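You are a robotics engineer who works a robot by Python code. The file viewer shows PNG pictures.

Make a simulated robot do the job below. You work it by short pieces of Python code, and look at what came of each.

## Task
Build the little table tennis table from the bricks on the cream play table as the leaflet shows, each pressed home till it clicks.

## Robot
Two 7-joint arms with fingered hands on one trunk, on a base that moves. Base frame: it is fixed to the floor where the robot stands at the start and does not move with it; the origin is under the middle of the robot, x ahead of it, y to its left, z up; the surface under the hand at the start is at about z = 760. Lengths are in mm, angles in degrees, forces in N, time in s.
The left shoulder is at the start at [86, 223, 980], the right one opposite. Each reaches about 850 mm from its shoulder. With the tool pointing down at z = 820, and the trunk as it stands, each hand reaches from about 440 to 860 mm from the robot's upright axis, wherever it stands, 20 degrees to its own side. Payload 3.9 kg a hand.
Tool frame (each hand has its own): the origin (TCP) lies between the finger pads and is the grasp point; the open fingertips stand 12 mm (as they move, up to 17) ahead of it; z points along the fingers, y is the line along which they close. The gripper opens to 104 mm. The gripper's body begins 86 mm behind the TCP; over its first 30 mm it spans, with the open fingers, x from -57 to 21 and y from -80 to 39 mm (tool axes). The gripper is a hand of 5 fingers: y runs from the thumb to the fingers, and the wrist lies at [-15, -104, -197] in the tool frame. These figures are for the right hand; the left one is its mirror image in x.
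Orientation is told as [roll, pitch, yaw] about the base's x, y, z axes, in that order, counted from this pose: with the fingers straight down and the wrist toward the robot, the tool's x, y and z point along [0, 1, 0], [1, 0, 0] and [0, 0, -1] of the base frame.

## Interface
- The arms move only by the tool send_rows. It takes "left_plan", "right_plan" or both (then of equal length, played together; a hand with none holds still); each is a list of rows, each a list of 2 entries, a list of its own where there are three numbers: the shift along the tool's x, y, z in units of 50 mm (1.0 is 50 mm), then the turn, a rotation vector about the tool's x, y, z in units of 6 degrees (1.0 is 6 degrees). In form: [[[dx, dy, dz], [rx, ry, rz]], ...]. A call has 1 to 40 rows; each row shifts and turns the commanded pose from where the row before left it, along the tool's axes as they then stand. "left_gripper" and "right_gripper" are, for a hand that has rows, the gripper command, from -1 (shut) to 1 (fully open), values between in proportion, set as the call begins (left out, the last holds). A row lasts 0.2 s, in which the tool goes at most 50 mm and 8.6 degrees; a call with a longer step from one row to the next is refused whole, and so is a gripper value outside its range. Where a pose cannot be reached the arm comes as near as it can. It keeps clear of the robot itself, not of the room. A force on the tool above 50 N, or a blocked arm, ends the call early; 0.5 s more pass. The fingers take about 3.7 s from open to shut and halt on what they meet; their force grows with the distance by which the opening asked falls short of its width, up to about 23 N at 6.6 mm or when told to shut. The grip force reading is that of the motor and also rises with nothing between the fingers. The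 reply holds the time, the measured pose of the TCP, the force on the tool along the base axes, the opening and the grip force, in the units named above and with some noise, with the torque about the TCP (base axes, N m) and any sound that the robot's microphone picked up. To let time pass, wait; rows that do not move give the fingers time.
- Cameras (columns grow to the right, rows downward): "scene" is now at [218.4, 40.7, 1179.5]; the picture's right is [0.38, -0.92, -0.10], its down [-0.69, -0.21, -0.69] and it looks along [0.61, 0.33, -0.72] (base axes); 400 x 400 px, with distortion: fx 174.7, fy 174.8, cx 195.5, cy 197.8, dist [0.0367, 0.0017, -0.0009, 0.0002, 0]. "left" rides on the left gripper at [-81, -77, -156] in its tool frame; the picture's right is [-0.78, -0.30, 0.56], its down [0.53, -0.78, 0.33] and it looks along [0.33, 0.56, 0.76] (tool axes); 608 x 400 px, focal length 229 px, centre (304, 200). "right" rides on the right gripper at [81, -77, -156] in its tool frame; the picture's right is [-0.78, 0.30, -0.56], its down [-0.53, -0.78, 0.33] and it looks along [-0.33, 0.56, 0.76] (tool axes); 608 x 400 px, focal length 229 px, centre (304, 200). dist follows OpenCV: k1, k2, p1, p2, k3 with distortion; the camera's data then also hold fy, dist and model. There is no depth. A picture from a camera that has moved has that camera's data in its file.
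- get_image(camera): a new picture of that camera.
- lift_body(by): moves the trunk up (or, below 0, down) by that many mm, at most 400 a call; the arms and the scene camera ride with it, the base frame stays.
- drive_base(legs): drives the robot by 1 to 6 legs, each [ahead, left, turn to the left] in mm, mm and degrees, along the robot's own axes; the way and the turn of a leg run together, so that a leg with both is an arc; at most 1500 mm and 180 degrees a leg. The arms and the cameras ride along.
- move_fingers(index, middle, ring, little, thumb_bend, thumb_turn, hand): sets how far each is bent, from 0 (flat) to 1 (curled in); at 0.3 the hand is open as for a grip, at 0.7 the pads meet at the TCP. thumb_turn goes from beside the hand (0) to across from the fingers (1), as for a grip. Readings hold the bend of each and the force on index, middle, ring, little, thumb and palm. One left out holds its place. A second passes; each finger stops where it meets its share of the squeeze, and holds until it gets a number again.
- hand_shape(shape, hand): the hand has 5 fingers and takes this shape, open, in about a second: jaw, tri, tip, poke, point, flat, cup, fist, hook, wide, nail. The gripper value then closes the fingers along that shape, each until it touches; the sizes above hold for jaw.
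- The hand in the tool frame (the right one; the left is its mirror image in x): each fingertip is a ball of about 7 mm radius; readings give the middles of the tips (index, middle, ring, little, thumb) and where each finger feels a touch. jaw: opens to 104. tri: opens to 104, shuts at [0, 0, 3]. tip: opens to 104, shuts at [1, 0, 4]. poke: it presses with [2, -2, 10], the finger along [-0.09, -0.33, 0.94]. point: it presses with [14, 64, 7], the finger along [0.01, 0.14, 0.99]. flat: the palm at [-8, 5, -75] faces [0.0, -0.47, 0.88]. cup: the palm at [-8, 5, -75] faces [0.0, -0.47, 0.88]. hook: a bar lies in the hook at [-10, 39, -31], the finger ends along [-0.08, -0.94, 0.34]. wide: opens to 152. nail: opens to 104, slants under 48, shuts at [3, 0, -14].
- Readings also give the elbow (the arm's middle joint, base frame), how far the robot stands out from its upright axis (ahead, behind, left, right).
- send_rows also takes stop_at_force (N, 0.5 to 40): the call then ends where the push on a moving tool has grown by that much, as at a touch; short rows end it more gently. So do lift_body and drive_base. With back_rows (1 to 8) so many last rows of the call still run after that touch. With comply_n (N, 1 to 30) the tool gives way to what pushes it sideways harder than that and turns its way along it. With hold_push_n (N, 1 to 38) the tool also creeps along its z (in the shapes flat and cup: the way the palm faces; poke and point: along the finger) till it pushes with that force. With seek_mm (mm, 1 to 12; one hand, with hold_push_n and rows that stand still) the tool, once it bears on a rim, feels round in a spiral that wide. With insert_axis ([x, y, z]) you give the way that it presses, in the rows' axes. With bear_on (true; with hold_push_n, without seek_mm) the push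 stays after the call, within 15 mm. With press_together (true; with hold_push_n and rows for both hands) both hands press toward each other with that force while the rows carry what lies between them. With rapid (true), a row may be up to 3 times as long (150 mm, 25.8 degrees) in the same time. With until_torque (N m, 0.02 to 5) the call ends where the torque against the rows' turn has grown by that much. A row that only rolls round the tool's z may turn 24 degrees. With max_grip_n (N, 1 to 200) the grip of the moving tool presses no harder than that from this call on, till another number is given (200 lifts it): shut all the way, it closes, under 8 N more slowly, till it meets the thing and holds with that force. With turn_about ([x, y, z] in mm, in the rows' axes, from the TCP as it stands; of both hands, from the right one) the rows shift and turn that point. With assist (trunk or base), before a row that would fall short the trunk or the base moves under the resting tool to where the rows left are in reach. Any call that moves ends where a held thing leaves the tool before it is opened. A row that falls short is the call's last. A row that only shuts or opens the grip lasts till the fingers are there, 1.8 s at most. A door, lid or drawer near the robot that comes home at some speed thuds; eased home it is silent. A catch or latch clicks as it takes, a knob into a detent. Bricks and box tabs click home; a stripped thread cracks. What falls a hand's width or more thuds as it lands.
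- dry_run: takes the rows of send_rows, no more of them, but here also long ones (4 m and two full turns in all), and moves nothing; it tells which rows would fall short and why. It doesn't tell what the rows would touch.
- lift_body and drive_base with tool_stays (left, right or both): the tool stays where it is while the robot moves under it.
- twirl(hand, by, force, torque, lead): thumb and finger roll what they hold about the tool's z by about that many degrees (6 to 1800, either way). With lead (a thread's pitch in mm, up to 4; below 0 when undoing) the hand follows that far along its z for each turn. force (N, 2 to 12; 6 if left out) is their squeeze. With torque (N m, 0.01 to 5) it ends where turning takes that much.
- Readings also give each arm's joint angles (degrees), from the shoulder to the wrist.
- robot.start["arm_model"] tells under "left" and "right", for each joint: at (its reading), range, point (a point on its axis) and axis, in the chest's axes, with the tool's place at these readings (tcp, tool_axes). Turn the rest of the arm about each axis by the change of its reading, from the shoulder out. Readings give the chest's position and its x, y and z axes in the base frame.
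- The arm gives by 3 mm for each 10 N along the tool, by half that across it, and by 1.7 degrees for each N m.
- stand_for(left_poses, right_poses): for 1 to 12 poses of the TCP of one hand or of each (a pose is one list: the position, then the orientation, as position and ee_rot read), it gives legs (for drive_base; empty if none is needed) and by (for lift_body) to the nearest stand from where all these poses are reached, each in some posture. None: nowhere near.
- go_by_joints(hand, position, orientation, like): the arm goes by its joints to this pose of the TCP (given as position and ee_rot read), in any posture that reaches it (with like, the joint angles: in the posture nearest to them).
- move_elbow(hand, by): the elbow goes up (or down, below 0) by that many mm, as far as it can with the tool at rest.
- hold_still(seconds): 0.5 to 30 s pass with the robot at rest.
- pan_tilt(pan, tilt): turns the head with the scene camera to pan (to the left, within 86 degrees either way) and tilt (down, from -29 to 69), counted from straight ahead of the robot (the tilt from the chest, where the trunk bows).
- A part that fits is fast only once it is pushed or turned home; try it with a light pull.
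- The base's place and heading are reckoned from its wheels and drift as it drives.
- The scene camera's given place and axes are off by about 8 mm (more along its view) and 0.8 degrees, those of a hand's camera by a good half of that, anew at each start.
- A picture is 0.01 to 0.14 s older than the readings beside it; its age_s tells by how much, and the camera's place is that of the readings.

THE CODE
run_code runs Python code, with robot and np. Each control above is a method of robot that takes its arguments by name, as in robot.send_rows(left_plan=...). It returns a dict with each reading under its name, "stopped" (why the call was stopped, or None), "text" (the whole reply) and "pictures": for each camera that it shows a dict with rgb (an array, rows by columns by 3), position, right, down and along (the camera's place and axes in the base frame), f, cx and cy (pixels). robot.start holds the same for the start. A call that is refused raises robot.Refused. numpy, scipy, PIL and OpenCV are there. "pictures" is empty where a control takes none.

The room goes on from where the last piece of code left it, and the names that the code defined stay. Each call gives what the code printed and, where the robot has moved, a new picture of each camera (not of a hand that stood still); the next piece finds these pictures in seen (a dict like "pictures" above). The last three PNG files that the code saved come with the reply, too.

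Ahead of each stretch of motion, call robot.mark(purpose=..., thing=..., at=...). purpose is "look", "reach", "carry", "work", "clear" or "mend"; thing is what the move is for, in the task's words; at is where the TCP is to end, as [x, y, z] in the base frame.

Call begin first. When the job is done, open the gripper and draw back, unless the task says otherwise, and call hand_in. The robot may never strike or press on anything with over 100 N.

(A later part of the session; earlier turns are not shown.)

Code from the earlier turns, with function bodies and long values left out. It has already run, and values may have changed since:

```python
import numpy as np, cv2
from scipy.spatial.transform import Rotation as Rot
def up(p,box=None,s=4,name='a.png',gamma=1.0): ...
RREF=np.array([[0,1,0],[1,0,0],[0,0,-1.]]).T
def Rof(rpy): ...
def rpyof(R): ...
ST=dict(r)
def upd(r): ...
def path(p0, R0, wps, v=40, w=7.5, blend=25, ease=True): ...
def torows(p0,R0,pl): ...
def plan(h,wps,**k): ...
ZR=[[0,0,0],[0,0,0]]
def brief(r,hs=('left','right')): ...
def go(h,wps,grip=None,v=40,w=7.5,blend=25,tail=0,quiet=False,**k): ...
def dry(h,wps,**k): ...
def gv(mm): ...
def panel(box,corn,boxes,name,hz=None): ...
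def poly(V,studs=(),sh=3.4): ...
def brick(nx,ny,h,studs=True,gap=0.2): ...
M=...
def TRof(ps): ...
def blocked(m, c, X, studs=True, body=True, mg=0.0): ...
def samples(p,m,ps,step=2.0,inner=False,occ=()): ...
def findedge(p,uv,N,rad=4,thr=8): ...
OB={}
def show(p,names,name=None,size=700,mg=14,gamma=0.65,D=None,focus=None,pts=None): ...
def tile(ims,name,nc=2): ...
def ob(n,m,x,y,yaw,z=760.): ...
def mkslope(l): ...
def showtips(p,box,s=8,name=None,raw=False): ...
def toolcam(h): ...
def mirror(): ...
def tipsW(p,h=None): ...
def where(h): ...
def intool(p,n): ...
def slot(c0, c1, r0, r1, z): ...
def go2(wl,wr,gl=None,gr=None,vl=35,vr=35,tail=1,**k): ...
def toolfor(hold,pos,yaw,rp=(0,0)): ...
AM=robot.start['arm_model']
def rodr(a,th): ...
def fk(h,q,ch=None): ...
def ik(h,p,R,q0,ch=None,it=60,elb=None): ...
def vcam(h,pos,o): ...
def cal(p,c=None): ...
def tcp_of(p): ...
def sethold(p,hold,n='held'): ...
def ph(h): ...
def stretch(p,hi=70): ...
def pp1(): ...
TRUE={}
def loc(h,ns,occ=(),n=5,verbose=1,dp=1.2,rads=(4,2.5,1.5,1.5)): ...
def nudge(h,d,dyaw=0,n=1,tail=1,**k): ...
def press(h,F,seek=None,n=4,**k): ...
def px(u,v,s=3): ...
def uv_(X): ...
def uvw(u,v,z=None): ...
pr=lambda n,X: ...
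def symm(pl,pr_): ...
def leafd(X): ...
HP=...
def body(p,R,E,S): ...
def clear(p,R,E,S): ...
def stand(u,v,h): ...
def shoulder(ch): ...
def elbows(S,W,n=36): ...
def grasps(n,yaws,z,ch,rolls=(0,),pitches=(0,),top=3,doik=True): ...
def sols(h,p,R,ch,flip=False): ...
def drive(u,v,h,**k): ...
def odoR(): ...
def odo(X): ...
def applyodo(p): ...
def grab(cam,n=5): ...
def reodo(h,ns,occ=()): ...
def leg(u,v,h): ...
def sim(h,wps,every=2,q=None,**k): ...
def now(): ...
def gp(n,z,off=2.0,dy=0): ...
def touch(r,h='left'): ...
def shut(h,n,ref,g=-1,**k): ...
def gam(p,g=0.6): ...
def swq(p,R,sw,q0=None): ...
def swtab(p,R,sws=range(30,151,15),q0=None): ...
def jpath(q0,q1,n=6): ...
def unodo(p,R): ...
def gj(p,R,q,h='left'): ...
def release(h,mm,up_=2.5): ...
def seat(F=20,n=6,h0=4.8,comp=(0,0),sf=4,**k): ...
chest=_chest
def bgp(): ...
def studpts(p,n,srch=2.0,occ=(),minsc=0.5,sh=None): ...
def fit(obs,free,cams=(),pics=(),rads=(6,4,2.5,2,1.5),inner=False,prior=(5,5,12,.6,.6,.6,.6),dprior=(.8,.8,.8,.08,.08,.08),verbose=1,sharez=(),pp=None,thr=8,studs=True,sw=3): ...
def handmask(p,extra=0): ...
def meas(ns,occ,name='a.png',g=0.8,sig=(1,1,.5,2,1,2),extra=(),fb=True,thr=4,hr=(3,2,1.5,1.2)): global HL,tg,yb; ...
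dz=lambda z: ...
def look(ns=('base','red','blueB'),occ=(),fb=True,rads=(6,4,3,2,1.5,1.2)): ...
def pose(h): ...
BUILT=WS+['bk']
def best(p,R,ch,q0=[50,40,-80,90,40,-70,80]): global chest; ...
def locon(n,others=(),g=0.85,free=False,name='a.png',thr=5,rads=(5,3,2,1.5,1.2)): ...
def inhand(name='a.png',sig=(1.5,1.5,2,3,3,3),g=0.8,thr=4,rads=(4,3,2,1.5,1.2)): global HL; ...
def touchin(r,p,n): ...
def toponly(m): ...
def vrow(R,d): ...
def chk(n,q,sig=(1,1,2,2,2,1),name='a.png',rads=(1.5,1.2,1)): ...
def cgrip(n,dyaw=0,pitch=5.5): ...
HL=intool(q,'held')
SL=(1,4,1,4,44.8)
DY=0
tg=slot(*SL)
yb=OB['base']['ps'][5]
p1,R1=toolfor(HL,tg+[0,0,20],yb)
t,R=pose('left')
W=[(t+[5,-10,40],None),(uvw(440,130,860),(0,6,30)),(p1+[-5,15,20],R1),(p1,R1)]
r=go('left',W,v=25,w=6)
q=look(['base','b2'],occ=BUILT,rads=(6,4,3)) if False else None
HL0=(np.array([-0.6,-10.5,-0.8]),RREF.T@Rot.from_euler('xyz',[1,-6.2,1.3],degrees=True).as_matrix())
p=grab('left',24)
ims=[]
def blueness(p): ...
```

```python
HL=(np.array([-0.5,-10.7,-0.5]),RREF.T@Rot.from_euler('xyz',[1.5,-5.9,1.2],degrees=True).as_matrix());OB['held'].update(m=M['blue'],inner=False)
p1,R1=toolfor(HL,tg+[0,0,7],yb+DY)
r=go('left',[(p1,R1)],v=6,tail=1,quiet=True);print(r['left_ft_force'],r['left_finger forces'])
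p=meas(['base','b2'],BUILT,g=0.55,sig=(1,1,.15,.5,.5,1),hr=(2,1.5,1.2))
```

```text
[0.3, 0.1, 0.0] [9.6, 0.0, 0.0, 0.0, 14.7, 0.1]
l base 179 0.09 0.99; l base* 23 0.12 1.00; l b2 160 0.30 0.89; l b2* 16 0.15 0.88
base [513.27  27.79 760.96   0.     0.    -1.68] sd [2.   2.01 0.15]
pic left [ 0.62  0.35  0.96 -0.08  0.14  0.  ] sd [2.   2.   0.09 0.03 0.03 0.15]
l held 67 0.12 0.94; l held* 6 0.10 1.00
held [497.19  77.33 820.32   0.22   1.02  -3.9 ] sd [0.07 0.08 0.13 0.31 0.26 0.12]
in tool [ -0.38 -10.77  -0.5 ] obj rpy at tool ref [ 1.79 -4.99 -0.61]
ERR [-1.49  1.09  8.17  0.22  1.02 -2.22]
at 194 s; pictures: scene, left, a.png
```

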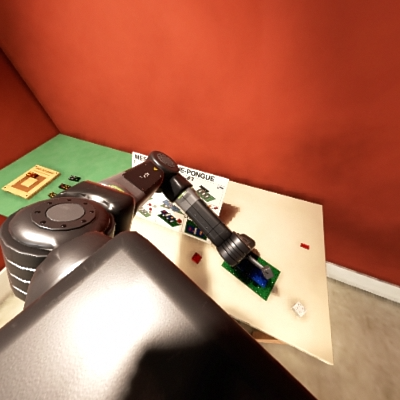

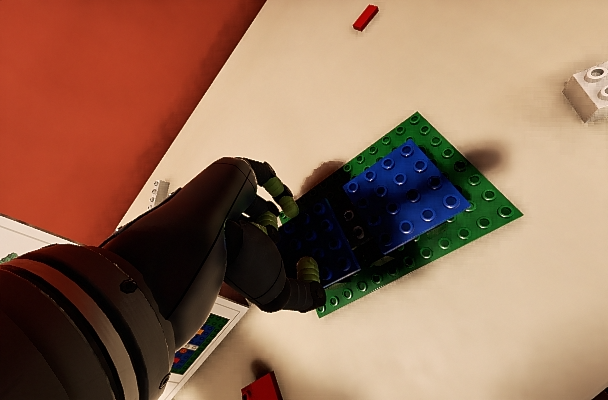

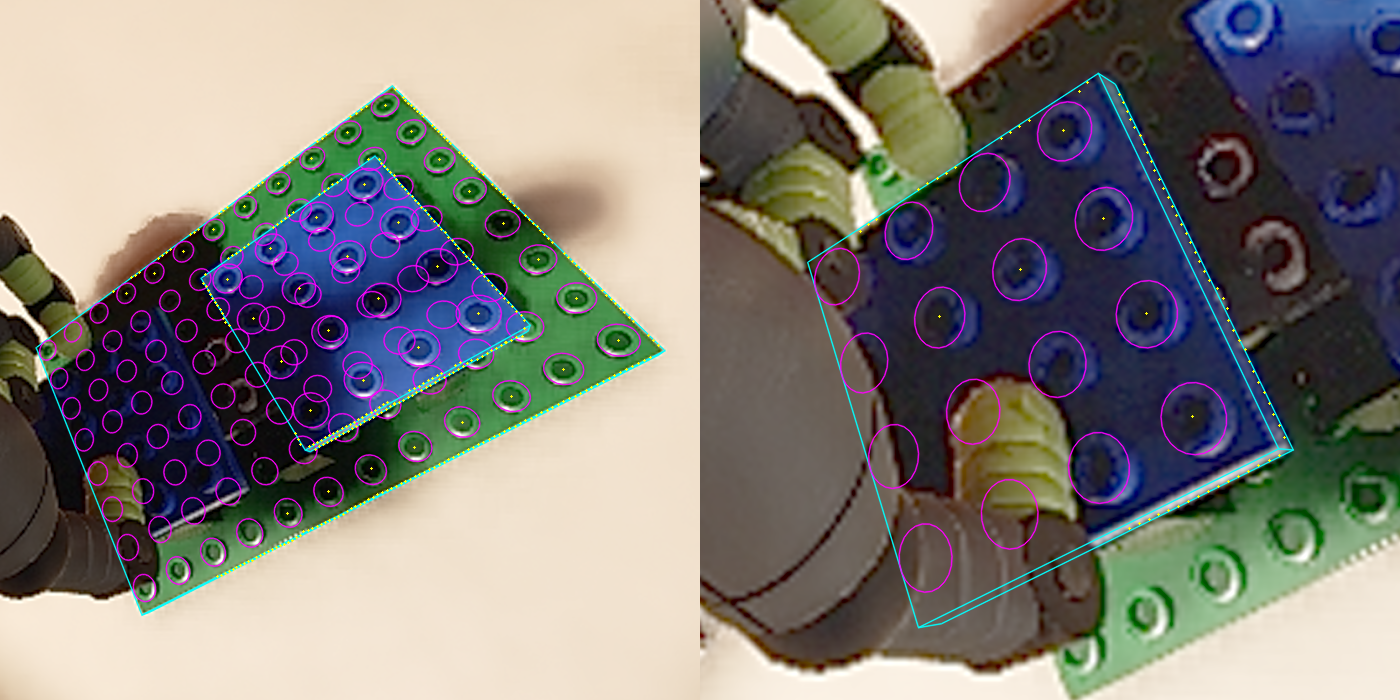

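```python
p1,R1=toolfor(HL,tg+[0,0,5.2],yb+DY)
r=go('left',[(p1,R1)],v=2,tail=1,quiet=True);print(r['left_ft_force'],r['left_finger forces'])
p=meas(['base','b2'],BUILT,g=0.55,sig=(1,1,.15,.5,.5,1),hr=(2,1.5,1.2))
```

```text
[-0.3, -0.2, -0.4] [9.8, 0.0, 0.1, 0.0, 14.9, 0.0]
l base 185 0.08 0.99; l base* 23 0.13 0.93; l b2 173 0.28 0.89; l b2* 16 0.10 0.97
base [513.09  26.51 760.96   0.     0.    -1.77] sd [2.   2.01 0.15]
pic left [ 0.68  0.37 -0.45 -0.15  0.03  0.  ] sd [2.   2.   0.08 0.03 0.03 0.15]
l held 67 0.09 0.97; l held* 6 0.17 0.83
held [498.97  75.56 817.04   0.16   0.38  -1.36] sd [0.08 0.08 0.14 0.34 0.28 0.13]
in tool [ -0.44 -10.86  -0.59] obj rpy at tool ref [ 1.81 -4.53 -0.51]
ERR [0.39 0.57 4.88 0.16 0.38 0.41]
at 195 s; pictures: scene, left, a.png
```

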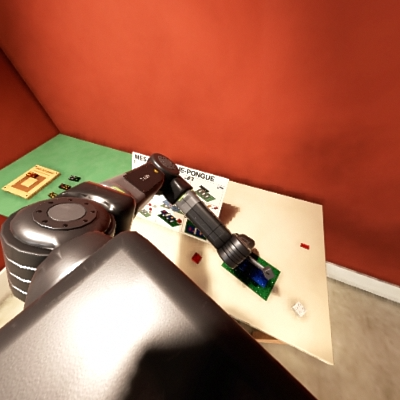

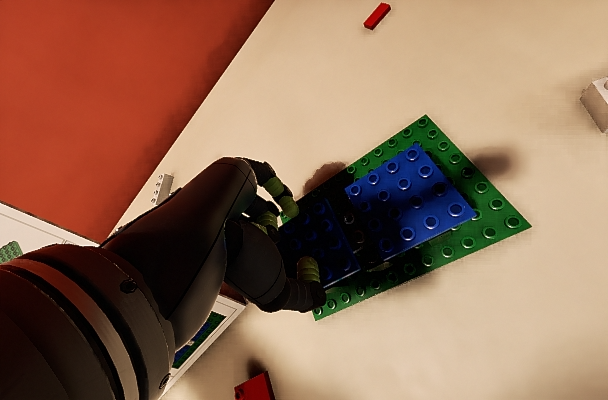

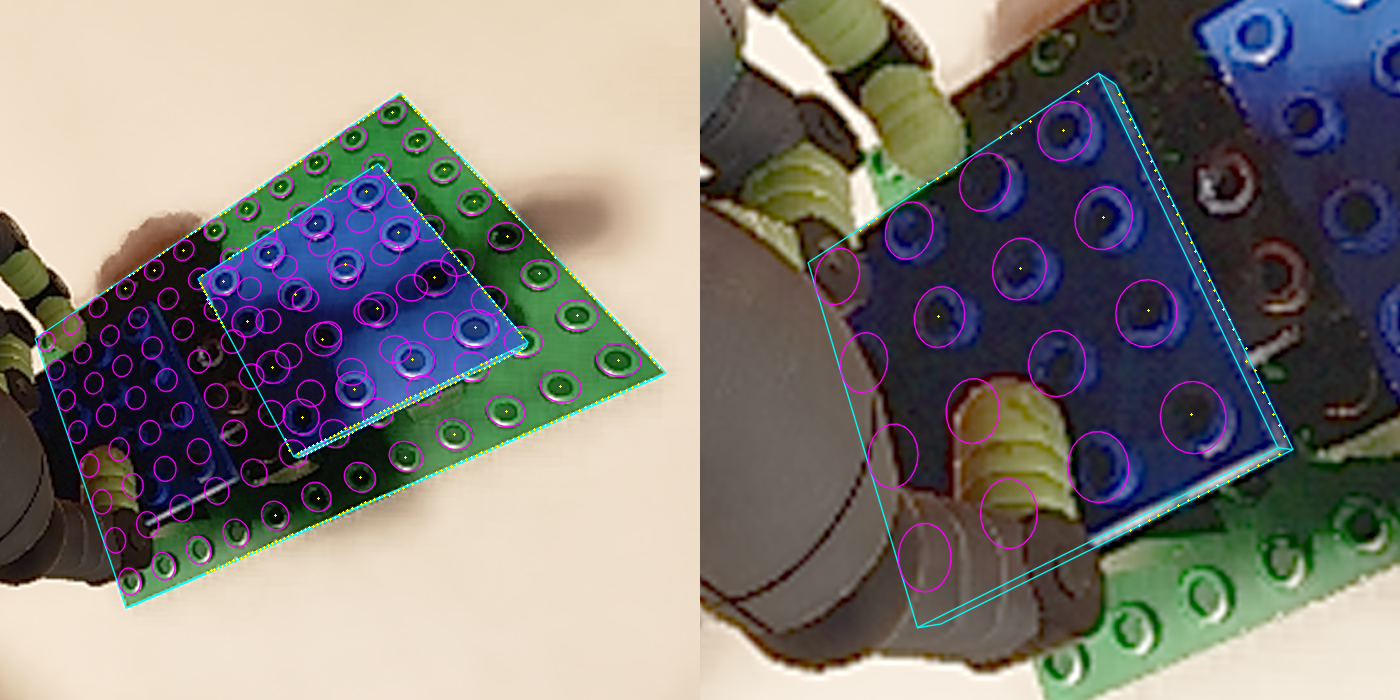

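```python
t,R=pose('left');robot.mark(purpose='work',thing='second blue 4x4 plate',at=unodo(t-[0,0,3],R)[0].tolist())
rows=[vrow(R,[-0.4,-0.4,0])]+[ZR]*5
r=upd(robot.send_rows(left_plan=rows,hold_push_n=7,insert_axis=(R.T@[0,0,-1]).tolist()));brief(r,['left'])
p=meas(['base','b2'],BUILT,g=0.55,sig=(1,1,.3,1,1,1),hr=(2,1.5,1.2))
```

```text
t 196.3 stopped: None
left [510.6, 75.2, 814.3] [-1.6, 4.7, -0.6] F [-0.9, 2.1, 6.4] T [0.0, 0.05, -0.05] gap 35.9 gf 12.1 ff [12.6, 0.0, 0.1, 0.1, 21.9, 0.0]
   tips [[-1.7, 24.8, -13.0], [8.6, -2.9, -57.9], [25.4, -4.4, -65.3], [37.0, -4.8, -69.7], [-1.0, -27.6, -16.3]] 
   q [59.0, 29.5, -108.8, 113.4, 16.7, -77.4, 105.5] elbow [443.1, 383.6, 1117.2]
  >> left_mean force: [-0.27, 1.89, 6.72]
  >> left_touch: [[1.0, 21.4, -6.8], -, -, -, [-2.2, -25.1, -8.4]]
  >> right_mean force: [0.09, 0.09, 0.28]
  >> left joints allow a turn about the tool's z of: [360.0, -90.0]
l base 182 0.08 0.96; l base* 24 0.14 0.96; l b2 181 0.27 0.94; l b2* 16 0.13 0.91
base [513.43  26.58 760.96   0.     0.    -1.27] sd [2.   2.01 0.15]
pic left [ 0.69  0.42  1.01 -0.11  0.03  0.  ] sd [2.   2.   0.08 0.03 0.03 0.15]
l held 64 0.10 0.98; l held* 9 0.33 0.56
held [498.39  75.14 814.87   0.25   0.39  -1.35] sd [0.1  0.1  0.21 0.46 0.33 0.14]
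in tool [ -0.48 -10.62  -0.79] obj rpy at tool ref [ 1.94 -4.47 -0.41]
ERR [-0.1   0.22  2.71  0.25  0.39 -0.09]
at 196 s; pictures: scene, a.png
```

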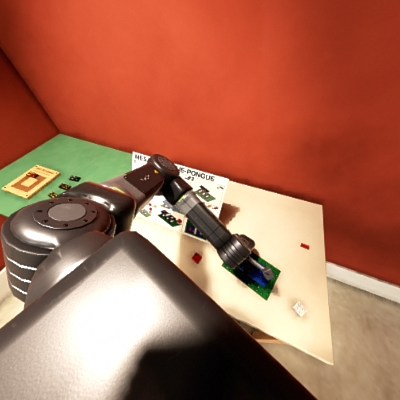

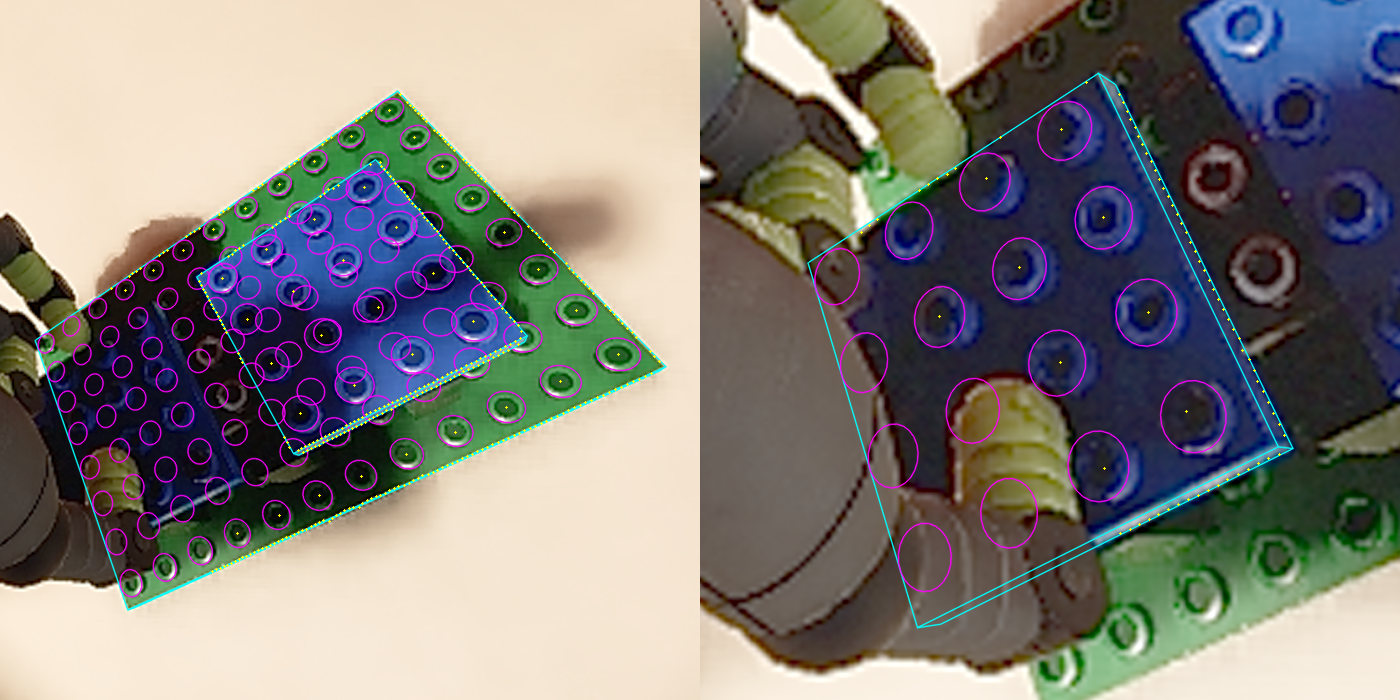

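```python
t,R=pose('left')
robot.mark(purpose='work',thing='second blue 4x4 plate',at=unodo(slot(3,3,2,3,50),R)[0].tolist())
r=upd(robot.send_rows(left_plan=[vrow(R,[0,0,1.5]),vrow(R,[0,0,.5]),vrow(R,[0.5,0,1]),vrow(R,[0.5,0,3]),vrow(R,[0,0,9])],left_gripper=gv(42)));print(r['stopped'],r['left_finger forces'],r['left_finger_gap'])
OB['b1']=dict(m=M['blue'],ps=np.r_[tg+[0,0,2],0,0,yb],nomask=True,inner=True)
q=look(['base','b2'],occ=BUILT+['b1'],rads=(5,3,2,1.5,1.2));OB['b1']['ps']=np.r_[slot(*SL)+[0,0,2],0,0,OB['base']['ps'][5]];chk('b1',q)
e=OB['b1']['ps'][:3]-slot(*SL)
if np.hypot(*e[:2])<1 and e[2]<3.8:
    yb=OB['base']['ps'][5];Rp=Rof((0,0,yb));cp=slot(3,3,2,3,44.8+6.4+4.5+2);pp_=cp-Rp@[-2.5,0,-5.5]
    r=go('left',[(pp_+[0,0,4],Rp)],grip=gv(13),v=4,tail=1,quiet=True,max_grip_n=200);print(r['left_finger_gap'],r['left_fingertips'],r['left_ft_force'])
    q=look(['base','b2'],occ=BUILT+['b1'],rads=(5,3,2,1.5,1.2));cp=slot(3,3,2,3,44.8+6.4+4.5+2);print(tipsW(q)[[0,4]]-cp)
```

```text
None [0.0, 0.1, 0.1, 0.0, 0.1, 0.0] 42.2
l base 212 0.09 1.00; l base* 24 0.09 0.96; l b2 160 0.31 0.83; l b2* 15 0.17 0.97
base [512.76  27.39 760.96   0.     0.    -0.68] sd [2.   2.01 0.15]
pic left [ 0.59  0.34  1.73 -0.15  0.04  0.  ] sd [2.   2.   0.08 0.03 0.03 0.15]
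l b1 108 0.20 0.74; l b1* 11 0.10 0.86
b1 [497.66  75.86 814.04  -1.14  -0.92  -0.66] sd [0.12 0.12 0.28 0.3  0.31 0.1 ]
ERR [ 0.34  0.28  1.88 -1.14 -0.92  0.02]
13.2 [[-2.9, 14.6, -12.9], [8.8, -2.9, -46.7], [25.4, -6.8, -54.1], [36.1, -7.8, -61.8], [-3.1, -14.9, -14.7]] [-0.1, -0.1, -0.1]
l base 180 0.08 0.83; l base* 18 0.09 0.94; l b2 157 0.12 0.96; l b2* 16 0.13 0.94
base [510.85  27.62 760.96   0.     0.    -0.68] sd [2.   2.02 0.15]
pic left [ 0.38  0.28 -0.45 -0.07  0.04  0.  ] sd [2.   2.   0.09 0.03 0.03 0.15]
[[ 14.99283102  -0.95758262  11.54445149]
 [-14.49456783  -0.68536078  13.53171197]]
at 200 s; pictures: scene, left, a.png
```

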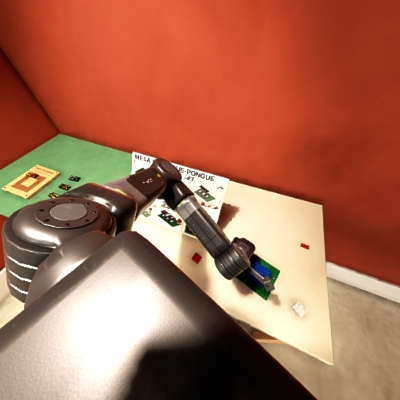

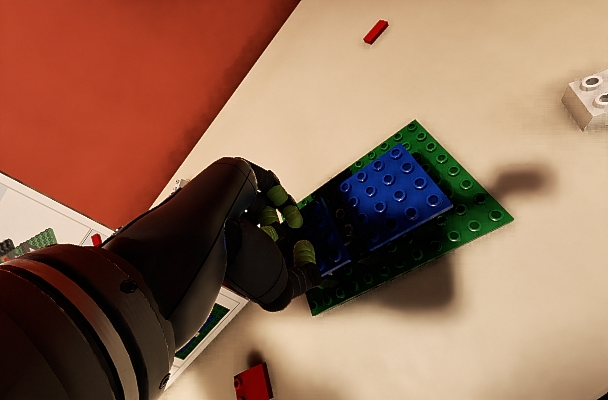

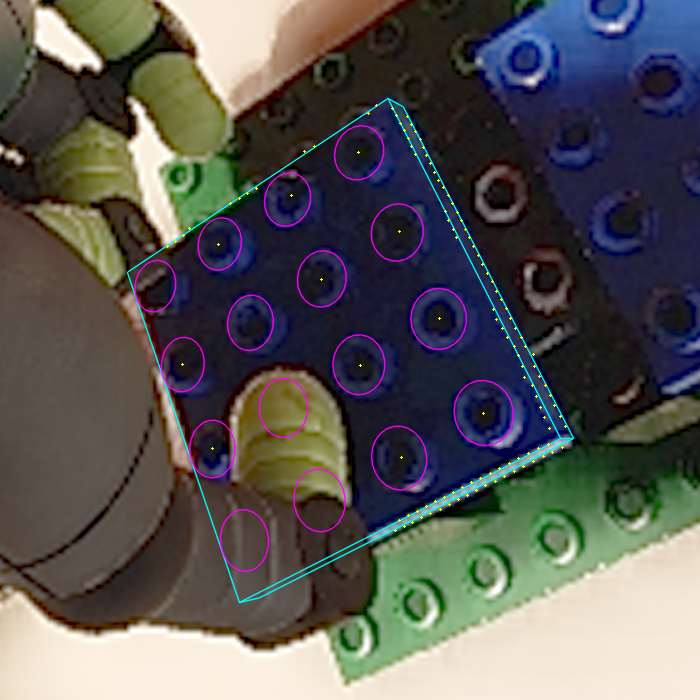

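```python
t,R=pose('left')
r=go('left',[(t+[-0.5,0.8,-3.5],None)],v=2,blend=0,stop_at_force=4,quiet=True);print(r['stopped'],r['left_position'],r['left_ft_force'])
r=press('left',26,n=7)
```

```text
None [499.5, 71.2, 821.8] [-0.8, 0.2, 0.6]
t 203.2 stopped: None
left [503.0, 69.8, 809.8] [-0.5, -0.7, -0.3] F [3.6, 2.5, 23.5] T [-0.13, -0.03, 0.01] gap 11.8 gf 1.7 ff [14.4, 0.0, 0.0, 0.0, 8.8, 0.1]
   tips [[-4.1, 10.3, -18.4], [9.1, -4.3, -54.6], [25.0, -7.0, -61.8], [36.4, -6.9, -68.1], [-1.2, -8.5, -18.7]] 
   q [55.7, 27.6, -110.0, 114.2, 8.3, -83.1, 108.3] elbow [435.4, 373.0, 1101.5]
  >> left_mean force: [0.68, 2.05, 15.57]
  >> left_touch: [[-3.5, 10.5, -10.6], -, -, -, [-0.4, -9.2, -12.5]]
  >> right_mean force: [-0.06, -0.14, -0.07]
  >> left joints allow a turn about the tool's z of: [360.0, -80.0]
  >> heard: click
at 203 s; pictures: scene, left
```

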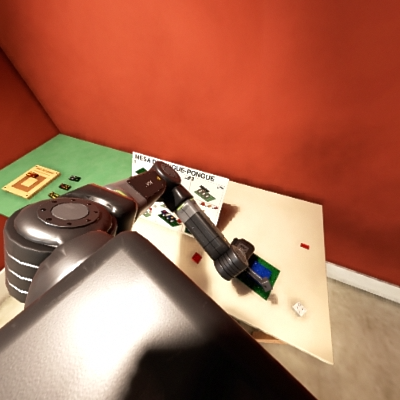

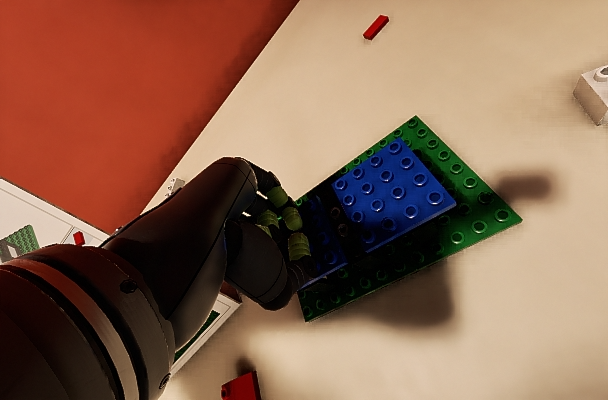

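```python
OB['b1'].update(m=M['blue'],ps=np.r_[slot(*SL),0,0,OB['base']['ps'][5]],slot=SL,nomask=False);OB['b2']['nomask']=False;BUILT.append('b1')
print(OB['net'])
```

```text
{'m': {'V': array([[-31.8,  -7.8,   0. ],
       [-31.8,  -7.8,  19.2],
       [-31.8,   7.8,   0. ],
       [-31.8,   7.8,  19.2],
       [ 31.8,  -7.8,   0. ],
       [ 31.8,  -7.8,  19.2],
       [ 31.8,   7.8,   0. ],
       [ 31.8,   7.8,  19.2]]), 'planes': array([[ -0. ,  -0. ,  -1. ,  -0. ],
       [  0. ,  -1. ,   0. ,  -7.8],
       [  1. ,  -0. ,  -0. , -31.8],
       [ -1. ,  -0. ,  -0. , -31.8],
       [  0. ,   1. ,  -0. ,  -7.8],
       [ -0. ,  -0. ,   1. , -19.2]]), 'E': [(1, 0, np.int64(1), np.int64(3)), (2, 0, np.int64(0), np.int64(3)), (3, 1, np.int64(3), np.int64(5)), (3, 2, np.int64(3), np.int64(4)), (4, 0, np.int64(0), np.int64(1)), (5, 1, np.int64(1), np.int64(5)), (5, 4, np.int64(1), np.int64(2)), (6, 2, np.int64(0), np.int64(4)), (6, 4, np.int64(0), np.int64(2)), (7, 3, np.int64(4), np.int64(5)), (7, 5, np.int64(2), np.int64(5)), (7, 6, np.int64(2), np.int64(4))], 'studs': array([[-24. ,   0. ,  19.2],
       [ -8. ,   0. ,  19.2],
       [  8. ,   0. ,  19.2],
       [ 24. ,   0. ,  19.2]]), 'sh': 4.5}, 'ps': array([773.28485099, 344.77299908, 760.95866907,   0.        ,   0.        , -34.07575864])}
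at 203 s; pictures: none, as the robot has not moved
```

```python
for nm,s in [('F',(173,-27,-17.8)),('A',(252,-12,-42)),('A2',(245,-60,-42)),('G',(215,-20,-32)),('H',(230,-60,-30))]:
    ch=stand(*s);print(nm,s,'shoulder uv',np.round(uv_(shoulder(ch))))
    for o in [(0,15,-34),(0,20,-34),(-15,10,-34),(-10,15,-34),(0,15,56),(0,20,56),(0,10,56)]:
        print('   net',o,best(OB['net']['ps'][:3]+[0,0,14],Rof(o),ch))
    for o in [(0,15,-1),(-15,10,-1),(0,15,89),(0,15,-91)]:
        print('   slot',o,best(slot(5,5,1,4,44.8+14),Rof(o),ch))
    for o in [(0,0,11),(0,0,-79)]:
        print('   red',o,best(OB['red']['ps'][:3]-[0,0,5],Rof(o),ch))
    for o in [(0,0,-1),(0,0,89),(0,0,-91)]:
        print('   redslot',o,best(slot(2,2,2,3,46),Rof(o),ch))
```

```text
F (173, -27, -17.8) shoulder uv [ 248.  177. 1277.]
   net (0, 15, -34) (636, [])
   net (0, 20, -34) (646, [])
   net (-15, 10, -34) (667, [])
   net (-10, 15, -34) (661, [])
   net (0, 15, 56) (617, [])
   net (0, 20, 56) (627, [])
   net (0, 10, 56) (608, [(60, 32, -22), (80, 36, -31), (100, 36, -40), (120, 36, -42), (140, 36, -41)])
   slot (0, 15, -1) (393, [(60, 11, 122), (80, 27, 122), (100, 33, 118), (120, 26, 122), (140, 21, 122)])
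   slot (-15, 10, -1) (368, [(60, 8, 105), (80, 25, 105), (100, 28, 105), (120, 28, 105), (140, 28, 105)])
   slot (0, 15, 89) (448, [(80, 0, 102), (100, 0, 102), (120, 0, 102), (140, 0, 102)])
   slot (0, 15, -91) (425, [(60, 14, 127), (80, 32, 120), (100, 41, 118), (120, 41, 122), (140, 32, 127)])
   red (0, 0, 11) (653, [])
   red (0, 0, -79) (677, [])
   redslot (0, 0, -1) (361, [(60, 5, 76), (80, 20, 76), (100, 26, 76), (120, 26, 76), (140, 26, 76)])
   redslot (0, 0, 89) (470, [])
   redslot (0, 0, -91) (421, [(60, 14, 57), (80, 37, 57), (100, 40, 57), (120, 40, 57), (140, 40, 57)])
A (252, -12, -42) shoulder uv [ 404.  144. 1277.]
   net (0, 15, -34) (502, [(60, 56, 33), (80, 61, 12), (100, 61, -21), (120, 53, -42), (140, 43, -43)])
   net (0, 20, -34) (510, [(60, 51, 30), (80, 64, 22), (100, 60, -15), (120, 49, -35), (140, 39, -34)])
   net (-15, 10, -34) (536, [(60, 32, 23), (80, 56, 10), (100, 62, -26), (120, 53, -38), (140, 42, -39)])
   net (-10, 15, -34) (527, [(60, 51, 24), (80, 69, 19), (100, 63, -19), (120, 51, -39), (140, 40, -40)])
   net (0, 15, 56) (481, [(60, 41, 32), (80, 48, 9), (100, 39, -25), (120, 32, -48), (140, 28, -44)])
   net (0, 20, 56) (490, [(60, 43, 40), (80, 51, 16), (100, 41, -18), (120, 33, -42), (140, 28, -46)])
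   net (0, 10, 56) (474, [(60, 39, 23), (80, 45, 1), (100, 37, -33), (120, 32, -43), (140, 29, -36)])
   slot (0, 15, -1) (320, [(60, 4, 122), (80, 17, 85), (100, 17, 23), (120, 13, -8), (140, 10, 26)])
   slot (-15, 10, -1) (298, [(60, 0, 94), (80, 12, 60), (100, 12, 17), (120, 12, -2), (140, 12, 41)])
   slot (0, 15, 89) (374, [])
   slot (0, 15, -91) (327, [(60, 6, 96), (80, 18, 59), (100, 18, 24), (120, 18, 3), (140, 18, 45)])
   red (0, 0, 11) (564, [(60, 15, 142), (80, 27, 94), (100, 30, 59), (120, 29, 49), (140, 26, 60)])
   red (0, 0, -79) (562, [(60, 21, 82), (80, 41, 40), (100, 45, 4), (120, 43, 0), (140, 37, 15)])
   redslot (0, 0, -1) (307, [(60, 0, 76), (80, 5, 67), (100, 8, 11), (120, 7, -8), (140, 10, 26)])
   redslot (0, 0, 89) (399, [])
   redslot (0, 0, -91) (317, [(60, 11, 45), (80, 17, 41), (100, 17, 42), (120, 17, 57), (140, 17, 57)])
A2 (245, -60, -42) shoulder uv [ 397.   96. 1277.]
   net (0, 15, -34) (512, [(60, 65, 33), (80, 62, 6), (100, 55, -28), (120, 53, -47), (140, 42, -48)])
   net (0, 20, -34) (519, [(60, 63, 30), (80, 67, 15), (100, 59, -17), (120, 48, -40), (140, 39, -39)])
   net (-15, 10, -34) (550, [(60, 25, 23), (80, 49, 4), (100, 58, -23), (120, 50, -31), (140, 40, -35)])
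   net (-10, 15, -34) (539, [(60, 42, 24), (80, 63, 12), (100, 59, -18), (120, 49, -32), (140, 39, -34)])
   net (0, 15, 56) (485, [(60, 54, 23), (80, 51, 2), (100, 42, -31), (120, 35, -38), (140, 31, -35)])
   net (0, 20, 56) (495, [(60, 57, 32), (80, 54, 8), (100, 43, -26), (120, 35, -45), (140, 30, -44)])
   net (0, 10, 56) (476, [(60, 47, 15), (80, 48, -7), (100, 41, -34), (120, 35, -36), (140, 32, -39)])
   slot (0, 15, -1) (290, [(60, 0, 122), (80, 11, 80), (100, 11, 23), (120, 11, 4), (140, 11, 48)])
   slot (-15, 10, -1) (276, [(60, 0, 80), (80, 8, 53), (100, 8, 20), (120, 8, 25), (140, 8, 81)])
   slot (0, 15, 89) (339, [])
   slot (0, 15, -91) (302, [(60, 5, 90), (80, 13, 59), (100, 13, 27), (120, 13, 35), (140, 13, 84)])
   red (0, 0, 11) (531, [(60, 14, 153), (80, 33, 94), (100, 36, 48), (120, 33, 36), (140, 33, 50)])
   red (0, 0, -79) (538, [(60, 21, 90), (80, 43, 42), (100, 53, 1), (120, 49, 0), (140, 42, 19)])
   redslot (0, 0, -1) (286, [(60, 0, 65), (80, 0, 61), (100, 8, 14), (120, 10, 4), (140, 10, 48)])
   redslot (0, 0, 89) (366, [])
   redslot (0, 0, -91) (308, [(60, 15, 56), (80, 15, 57), (100, 15, 57), (120, 15, 57), (140, 15, 57)])
G (215, -20, -32) shoulder uv [ 338.  160. 1277.]
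   net (0, 15, -34) (557, [(60, 38, 23), (80, 61, 0), (100, 61, -24), (120, 56, -46), (140, 47, -46)])
   net (0, 20, -34) (566, [(60, 37, 30), (80, 57, 8), (100, 57, -15), (120, 52, -37), (140, 44, -42)])
   net (-15, 10, -34) (590, [(60, 24, 12), (80, 45, -2), (100, 47, -19), (120, 47, -31), (140, 46, -31)])
   net (-10, 15, -34) (582, [(60, 37, 22), (80, 50, 4), (100, 50, -14), (120, 50, -30), (140, 45, -33)])
   net (0, 15, 56) (537, [(60, 31, 15), (80, 52, -2), (100, 44, -28), (120, 37, -37), (140, 33, -34)])
   net (0, 20, 56) (547, [(60, 32, 23), (80, 54, 3), (100, 45, -23), (120, 38, -44), (140, 33, -42)])
   net (0, 10, 56) (530, [(60, 30, 6), (80, 50, -12), (100, 42, -31), (120, 37, -36), (140, 34, -39)])
   slot (0, 15, -1) (345, [(60, 7, 122), (80, 22, 97), (100, 22, 46), (120, 19, 52), (140, 15, 90)])
   slot (-15, 10, -1) (321, [(60, 3, 105), (80, 17, 82), (100, 17, 48), (120, 17, 70), (140, 17, 105)])
   slot (0, 15, 89) (401, [])
   slot (0, 15, -91) (364, [(60, 10, 106), (80, 27, 83), (100, 27, 51), (120, 27, 62), (140, 27, 99)])
   red (0, 0, 11) (600, [(60, 13, 155), (80, 16, 129), (100, 18, 116), (120, 18, 114), (140, 16, 124)])
   red (0, 0, -79) (610, [(60, 25, 84), (80, 29, 73), (100, 29, 67), (120, 28, 68), (140, 25, 74)])
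   redslot (0, 0, -1) (322, [(60, 0, 76), (80, 13, 72), (100, 18, 43), (120, 18, 65), (140, 18, 76)])
   redslot (0, 0, 89) (424, [])
   redslot (0, 0, -91) (357, [(60, 12, 57), (80, 25, 57), (100, 25, 57), (120, 25, 57), (140, 25, 57)])
H (230, -60, -30) shoulder uv [ 347.  124. 1277.]
   net (0, 15, -34) (551, [(60, 40, 22), (80, 63, 0), (100, 63, -26), (120, 55, -44), (140, 46, -45)])
   net (0, 20, -34) (559, [(60, 38, 30), (80, 60, 7), (100, 60, -17), (120, 51, -40), (140, 42, -43)])
   net (-15, 10, -34) (587, [(60, 24, 12), (80, 45, -4), (100, 48, -21), (120, 48, -33), (140, 44, -32)])
   net (-10, 15, -34) (578, [(60, 36, 22), (80, 52, 3), (100, 52, -16), (120, 52, -33), (140, 43, -34)])
   net (0, 15, 56) (527, [(60, 32, 15), (80, 53, -4), (100, 45, -29), (120, 38, -34), (140, 34, -33)])
   net (0, 20, 56) (537, [(60, 33, 23), (80, 55, 2), (100, 46, -25), (120, 38, -41), (140, 33, -40)])
   net (0, 10, 56) (519, [(60, 31, 6), (80, 51, -14), (100, 43, -34), (120, 37, -39), (140, 35, -41)])
   slot (0, 15, -1) (319, [(60, 4, 122), (80, 17, 89), (100, 17, 42), (120, 17, 52), (140, 16, 95)])
   slot (-15, 10, -1) (300, [(60, 0, 105), (80, 13, 75), (100, 13, 50), (120, 13, 80), (140, 13, 105)])
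   slot (0, 15, 89) (371, [])
   slot (0, 15, -91) (340, [(60, 8, 102), (80, 21, 80), (100, 21, 52), (120, 21, 70), (140, 21, 110)])
   red (0, 0, 11) (570, [(60, 13, 150), (80, 22, 109), (100, 25, 85), (120, 25, 83), (140, 22, 98)])
   red (0, 0, -79) (583, [(60, 23, 83), (80, 36, 57), (100, 37, 42), (120, 35, 44), (140, 30, 58)])
   redslot (0, 0, -1) (303, [(60, 0, 76), (80, 9, 63), (100, 14, 42), (120, 14, 70), (140, 14, 76)])
   redslot (0, 0, 89) (397, [])
   redslot (0, 0, -91) (341, [(60, 13, 57), (80, 22, 57), (100, 22, 57), (120, 22, 57), (140, 22, 57)])
at 203 s; pictures: none, as the robot has not moved
```

```python
ch=stand(252,-12,-42)
print(HP)
for o in [(-15,4,-34),(-20,0,-34),(-20,4,-34),(-25,0,-34),(-25,4,-34),(-30,0,-34),(-30,-4,-34)]:
    p_=OB['net']['ps'][:3]+[0,0,15];R_=Rof(o);S=shoulder(ch);Wr=p_+R_@HP[0,:3]
    print(o,np.round(uv_(Wr)),[(sw,np.round(clear(p_,R_,E,S)).tolist()) for sw,E in elbows(S,Wr)][1:7],best(p_,R_,ch)[1][:2])
    print('    slot',best(slot(5,5,1,4,44.8+15),Rof((o[0],o[1],-1)),ch))
```

```text
[[  15. -104. -197.   56.]
 [  15.  -75. -160.   42.]
 [  15.  -45. -122.   42.]
 [  17.  -10. -100.   42.]
 [  17.   30.  -75.   42.]
 [   0.   50.  -30.   20.]
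 [   0.  -50.  -40.   22.]
 [ -88.  -88. -170.   38.]
 [ -45.  -80. -165.   25.]
 [  30.    5.  -40.   28.]]
(-15, 4, -34) [830. 231. 969.] [(-15, [47.0, 28.0]), (0, [47.0, 28.0]), (15, [47.0, 28.0]), (30, [47.0, 28.0]), (45, [42.0, 28.0]), (60, [23.0, 28.0])] [(60, 21, 23), (80, 49, -2)]
    slot (300, [(60, 0, 88), (80, 6, 63), (100, 13, 14), (120, 13, -6), (140, 13, 32)])
(-20, 0, -34) [833. 252. 956.] [(-15, [51.0, 27.0]), (0, [51.0, 27.0]), (15, [51.0, 27.0]), (30, [47.0, 27.0]), (45, [32.0, 27.0]), (60, [14.0, 27.0])] [(60, 57, 26), (80, 59, 12)]
    slot (302, [(60, 0, 61), (80, 1, 55), (100, 13, 11), (120, 13, -6), (140, 13, 33)])
(-20, 4, -34) [842. 242. 963.] [(-15, [60.0, 24.0]), (0, [60.0, 24.0]), (15, [60.0, 24.0]), (30, [56.0, 24.0]), (45, [41.0, 24.0]), (60, [24.0, 24.0])] [(60, 15, 23), (80, 40, -2)]
    slot (298, [(60, 0, 67), (80, 4, 53), (100, 12, 13), (120, 12, -2), (140, 12, 40)])
(-25, 0, -34) [845. 262. 948.] [(-15, [63.0, 22.0]), (0, [62.0, 22.0]), (15, [56.0, 22.0]), (30, [45.0, 22.0]), (45, [32.0, 22.0]), (60, [14.0, 22.0])] [(60, 59, 22), (80, 59, 11)]
    slot (302, [(60, 0, 44), (80, 0, 44), (100, 13, 9), (120, 13, -1), (140, 13, 41)])
(-25, 4, -34) [853. 252. 955.] [(-15, [71.0, 20.0]), (0, [69.0, 20.0]), (15, [64.0, 20.0]), (30, [54.0, 20.0]), (45, [40.0, 20.0]), (60, [23.0, 20.0])] [(60, 10, 19), (80, 33, -5)]
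    slot (298, [(60, 0, 51), (80, 3, 45), (100, 13, 11), (120, 13, 3), (140, 13, 50)])
(-30, 0, -34) [856. 271. 939.] [(-15, [61.0, 19.0]), (0, [59.0, 19.0]), (15, [53.0, 19.0]), (30, [43.0, 19.0]), (45, [28.0, 19.0]), (60, [10.0, 19.0])] [(60, 3, 5), (80, 24, -16)]
    slot (306, [(60, 0, 34), (80, 0, 34), (100, 14, 6), (120, 14, 4), (140, 14, 52)])
(-30, -4, -34) [849. 280. 931.] [(-15, [54.0, 21.0]), (0, [51.0, 21.0]), (15, [45.0, 21.0]), (30, [35.0, 21.0]), (45, [19.0, 21.0]), (60, [1.0, 21.0])] [(60, 52, 14), (80, 52, -4)]
    slot (312, [(60, 0, 28), (80, 0, 28), (100, 13, 4), (120, 15, -1), (140, 15, 41)])
at 203 s; pictures: none, as the robot has not moved
```

```python
print(AM['left']['range'])
def swof(pts):
    S,E,Wr=pts[1],pts[3],pts[5];e=(Wr-S)/np.linalg.norm(Wr-S);z=np.array([0,0,1.]);z=z-e*(z@e);z/=np.linalg.norm(z);y=np.cross(z,e);return np.degrees(np.arctan2((E-S)@y,(E-S)@z))
def selfmotion(p,R,ch,q0,step=4):
    rg=np.array(AM['left']['range']);q,e,a,pts=ik('left',p,R,q0,ch,it=200);out=[]
    if e>1 or a>.5:return out
    for sg in(1,-1):
        qq=q.copy();prev=None
        for i in range(60):
            t,Rq,pts,axs=fk('left',qq,ch);J=np.vstack([np.cross(axs,t-pts).T/200,axs.T]);nv=np.linalg.svd(J)[2][-1]
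            nv=nv*sg*np.sign(nv[2]) if prev is None else nv*np.sign(nv@prev);prev=nv
            out.append((swof(pts),qq.copy(),min((qq-rg[:,0]).min(),(rg[:,1]-qq).min()),clear(p,R,pts[3],pts[1]),pts[3]))
            q2=qq+nv*step
            if (q2<rg[:,0]).any() or (q2>rg[:,1]).any():break
            qq,e,a,pts=ik('left',p,R,q2,ch)
    return sorted(out,key=lambda o:o[0])
def smtab(p,R,ch,q0=[90,40,-100,70,60,-40,50],sws=(15,30,45,60,75,90),full=False):
    o=selfmotion(p,R,ch,q0);res=[]
    for s in sws:
        if not o:break
        b=min(o,key=lambda x:abs(x[0]-s))
        if abs(b[0]-s)<5:res.append((s,int(b[2]),int(b[3][0]))+((np.round(b[1]).astype(int).tolist(),np.round(uv_(b[4])).astype(int).tolist()) if full else ()))
    return res,(int(o[0][3][1]) if o else None)
print('now swivel',swof(fk('left',ST['left_joint angles'])[2]))
for s in [(252,-12,-42),(250,-50,-42),(255,60,-42)]:
  ch=stand(*s);print(s)
  for o in [(-10,5,-34),(-15,5,-34),(-20,5,-34),(10,10,56),(20,10,56),(25,0,56),(30,10,56),(20,15,56)]:
    print('  ',o,smtab(OB['net']['ps'][:3]+[0,0,15],Rof(o),ch))
```

```text
[[-66.0, 170.0], [-23.0, 147.0], [-147.0, 147.0], [2.0, 144.0], [-164.0, 164.0], [-115.0, 115.0], [-172.0, 172.0]]
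now swivel 97.35599018279947
(252, -12, -42)
   (-10, 5, -34) ([(45, 0, 37), (60, 36, 25), (75, 59, 1), (90, 56, -21)], 31)
   (-15, 5, -34) ([(45, 0, 39), (60, 23, 25), (75, 46, 5), (90, 59, -16)], 27)
   (-20, 5, -34) ([(60, 14, 26), (75, 38, 4), (90, 54, -18)], 23)
   (10, 10, 56) ([(45, 9, 48), (60, 33, 39), (75, 41, 24), (90, 34, 1)], 47)
   (20, 10, 56) ([(45, 11, 59), (60, 32, 51), (75, 34, 32), (90, 27, 7)], 38)
   (25, 0, 56) ([(45, 11, 43), (60, 32, 35), (75, 26, 21), (90, 20, -4)], 44)
   (30, 10, 56) ([(45, 13, 64), (60, 34, 53), (75, 29, 35), (90, 22, 8)], 30)
   (20, 15, 56) ([(45, 11, 69), (60, 35, 57), (75, 37, 41), (90, 29, 12)], 30)
(250, -50, -42)
   (-10, 5, -34) ([(45, 1, 33), (60, 30, 18), (75, 53, -3), (90, 51, -23)], 31)
   (-15, 5, -34) ([(45, 0, 33), (60, 21, 19), (75, 41, 0), (90, 54, -20)], 27)
   (-20, 5, -34) ([(60, 13, 20), (75, 34, 2), (90, 51, -18)], 23)
   (10, 10, 56) ([(45, 10, 46), (60, 41, 34), (75, 43, 18), (90, 35, -8)], 47)
   (20, 10, 56) ([(45, 12, 57), (60, 37, 47), (75, 35, 26), (90, 29, 2)], 38)
   (25, 0, 56) ([(45, 12, 42), (60, 34, 31), (75, 27, 15), (90, 21, -10)], 44)
   (30, 10, 56) ([(30, 0, 69), (45, 14, 63), (60, 35, 51), (75, 30, 32), (90, 23, 7)], 30)
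   (20, 15, 56) ([(45, 12, 67), (60, 39, 53), (75, 38, 35), (90, 31, 7)], 30)
(255, 60, -42)
   (-10, 5, -34) ([(30, 0, 37), (45, 17, 37), (60, 6, 35), (75, 1, 14)], 31)
   (-15, 5, -34) ([(45, 1, 49), (60, 33, 36), (75, 55, 17), (90, 68, -12)], 27)
   (-20, 5, -34) ([(60, 19, 37), (75, 43, 14), (90, 61, -14)], 23)
   (10, 10, 56) ([(45, 7, 51), (60, 28, 45), (75, 39, 32), (90, 31, 10)], 47)
   (20, 10, 56) ([(45, 9, 61), (60, 30, 53), (75, 33, 39), (90, 26, 17)], 38)
   (25, 0, 56) ([(45, 9, 42), (60, 26, 36), (75, 24, 24), (90, 18, 3)], 44)
   (30, 10, 56) ([(30, 0, 64), (45, 11, 61), (60, 31, 53), (75, 27, 38), (90, 21, 15)], 30)
   (20, 15, 56) ([(45, 9, 71), (60, 29, 62), (75, 36, 47), (90, 29, 25)], 30)
at 203 s; pictures: none, as the robot has not moved
```

```python
def sim2(q,ch,wps,every=3,pr=True,**k):
    p0,R0,_,_=fk('left',q,ch);pl=path(p0,R0,wps,**k);rg=np.array(AM['left']['range']);mc=[1e3,1e3];mm=1e3;me=0
    for i,(p,R) in enumerate(pl):
        q,e,a,pts=ik('left',p,R,q,ch);c=clear(p,R,pts[3],pts[1]);mc=np.minimum(mc,c);mm=min(mm,(q-rg[:,0]).min(),(rg[:,1]-q).min());me=max(me,e)
        if pr and(i%every==0 or i==len(pl)-1):print(i,np.round(uv_(p)),np.round(q),'err %.0f %.0f sw %.0f'%(e,a,swof(pts)),'el',np.round(uv_(pts[3])),'wr',np.round(uv_(pts[5])),'clear',np.round(c))
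    print('  min clear',np.round(mc),'margin %.0f err %.0f'%(mm,me),'rows',len(pl));return q
def setsw(q,ch,sw):
    p,R,_,_=fk('left',q,ch);return min(selfmotion(p,R,ch,q,step=2),key=lambda x:abs(x[0]-sw))[1]
t,R=pose('left');SA=(252,30,-42);chA=stand(*SA);on=(-15,5,-34);pn=OB['net']['ps'][:3]+[0,0,15]
q1=sim2(ST['left_joint angles'],chest(),[(t+[0,0,40],None),(uvw(560,-110,1000),(-5,5,0))])
print('after drive')
q2=sim2(q1,chA,[(uvw(780,-90,940),(-10,5,-30)),(uvw(838,110,900),on),(pn,on)])
```

```text
0 [501. -70. 827.] [  57.   28. -109.  117.   10.  -85.  108.] err 0 0 sw 97 el [ 524.  240. 1111.] wr [ 403.  -23. 1022.] clear [ 91. 378.]
3 [530. -90. 925.] [ 68.  30. -99. 123.  28. -87. 101.] err 0 0 sw 96 el [ 549.  242. 1165.] wr [ 444.  -39. 1125.] clear [118. 349.]
6 [ 560. -110. 1000.] [ 76.  30. -90. 121.  44. -88.  95.] err 0 0 sw 96 el [ 563.  238. 1207.] wr [ 485.  -55. 1204.] clear [137. 315.]
  min clear [ 91. 315.] margin 21 err 0 rows 7
after drive
0 [ 585. -204.  995.] [ 75.  33. -90. 121.  44. -85.  93.] err 0 0 sw 96 el [ 719.  122. 1206.] wr [ 540. -122. 1198.] clear [123. 183.]
3 [ 674. -152.  970.] [ 73.  51. -90. 119.  45. -67.  78.] err 0 0 sw 91 el [ 724.  224. 1213.] wr [ 638.  -63. 1172.] clear [113. 178.]
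6 [769. -95. 943.] [ 72.  63. -92. 107.  56. -47.  56.] err 0 0 sw 85 el [ 711.  291. 1225.] wr [ 742.    1. 1143.] clear [ 82. 101.]
9 [808.   6. 921.] [ 69.  77. -95. 103.  75. -33.  30.] err 0 0 sw 76 el [ 679.  362. 1242.] wr [ 791.  109. 1119.] clear [58. 60.]
12 [837. 106. 893.] [ 63.  85. -96.  92. 113. -27. -15.] err 0 0 sw 66 el [ 653.  398. 1253.] wr [ 830.  215. 1088.] clear [54. 29.]
15 [838. 119. 791.] [ 47.  74. -93.  77. 139. -19. -44.] err 0 0 sw 57 el [ 670.  364. 1204.] wr [832. 228. 986.] clear [45. 27.]
16 [838. 120. 776.] [ 44.  72. -91.  74. 142. -19. -48.] err 0 0 sw 57 el [ 670.  359. 1192.] wr [832. 229. 971.] clear [36. 27.]
  min clear [35. 27.] margin 22 err 0 rows 17
at 203 s; pictures: none, as the robot has not moved
```

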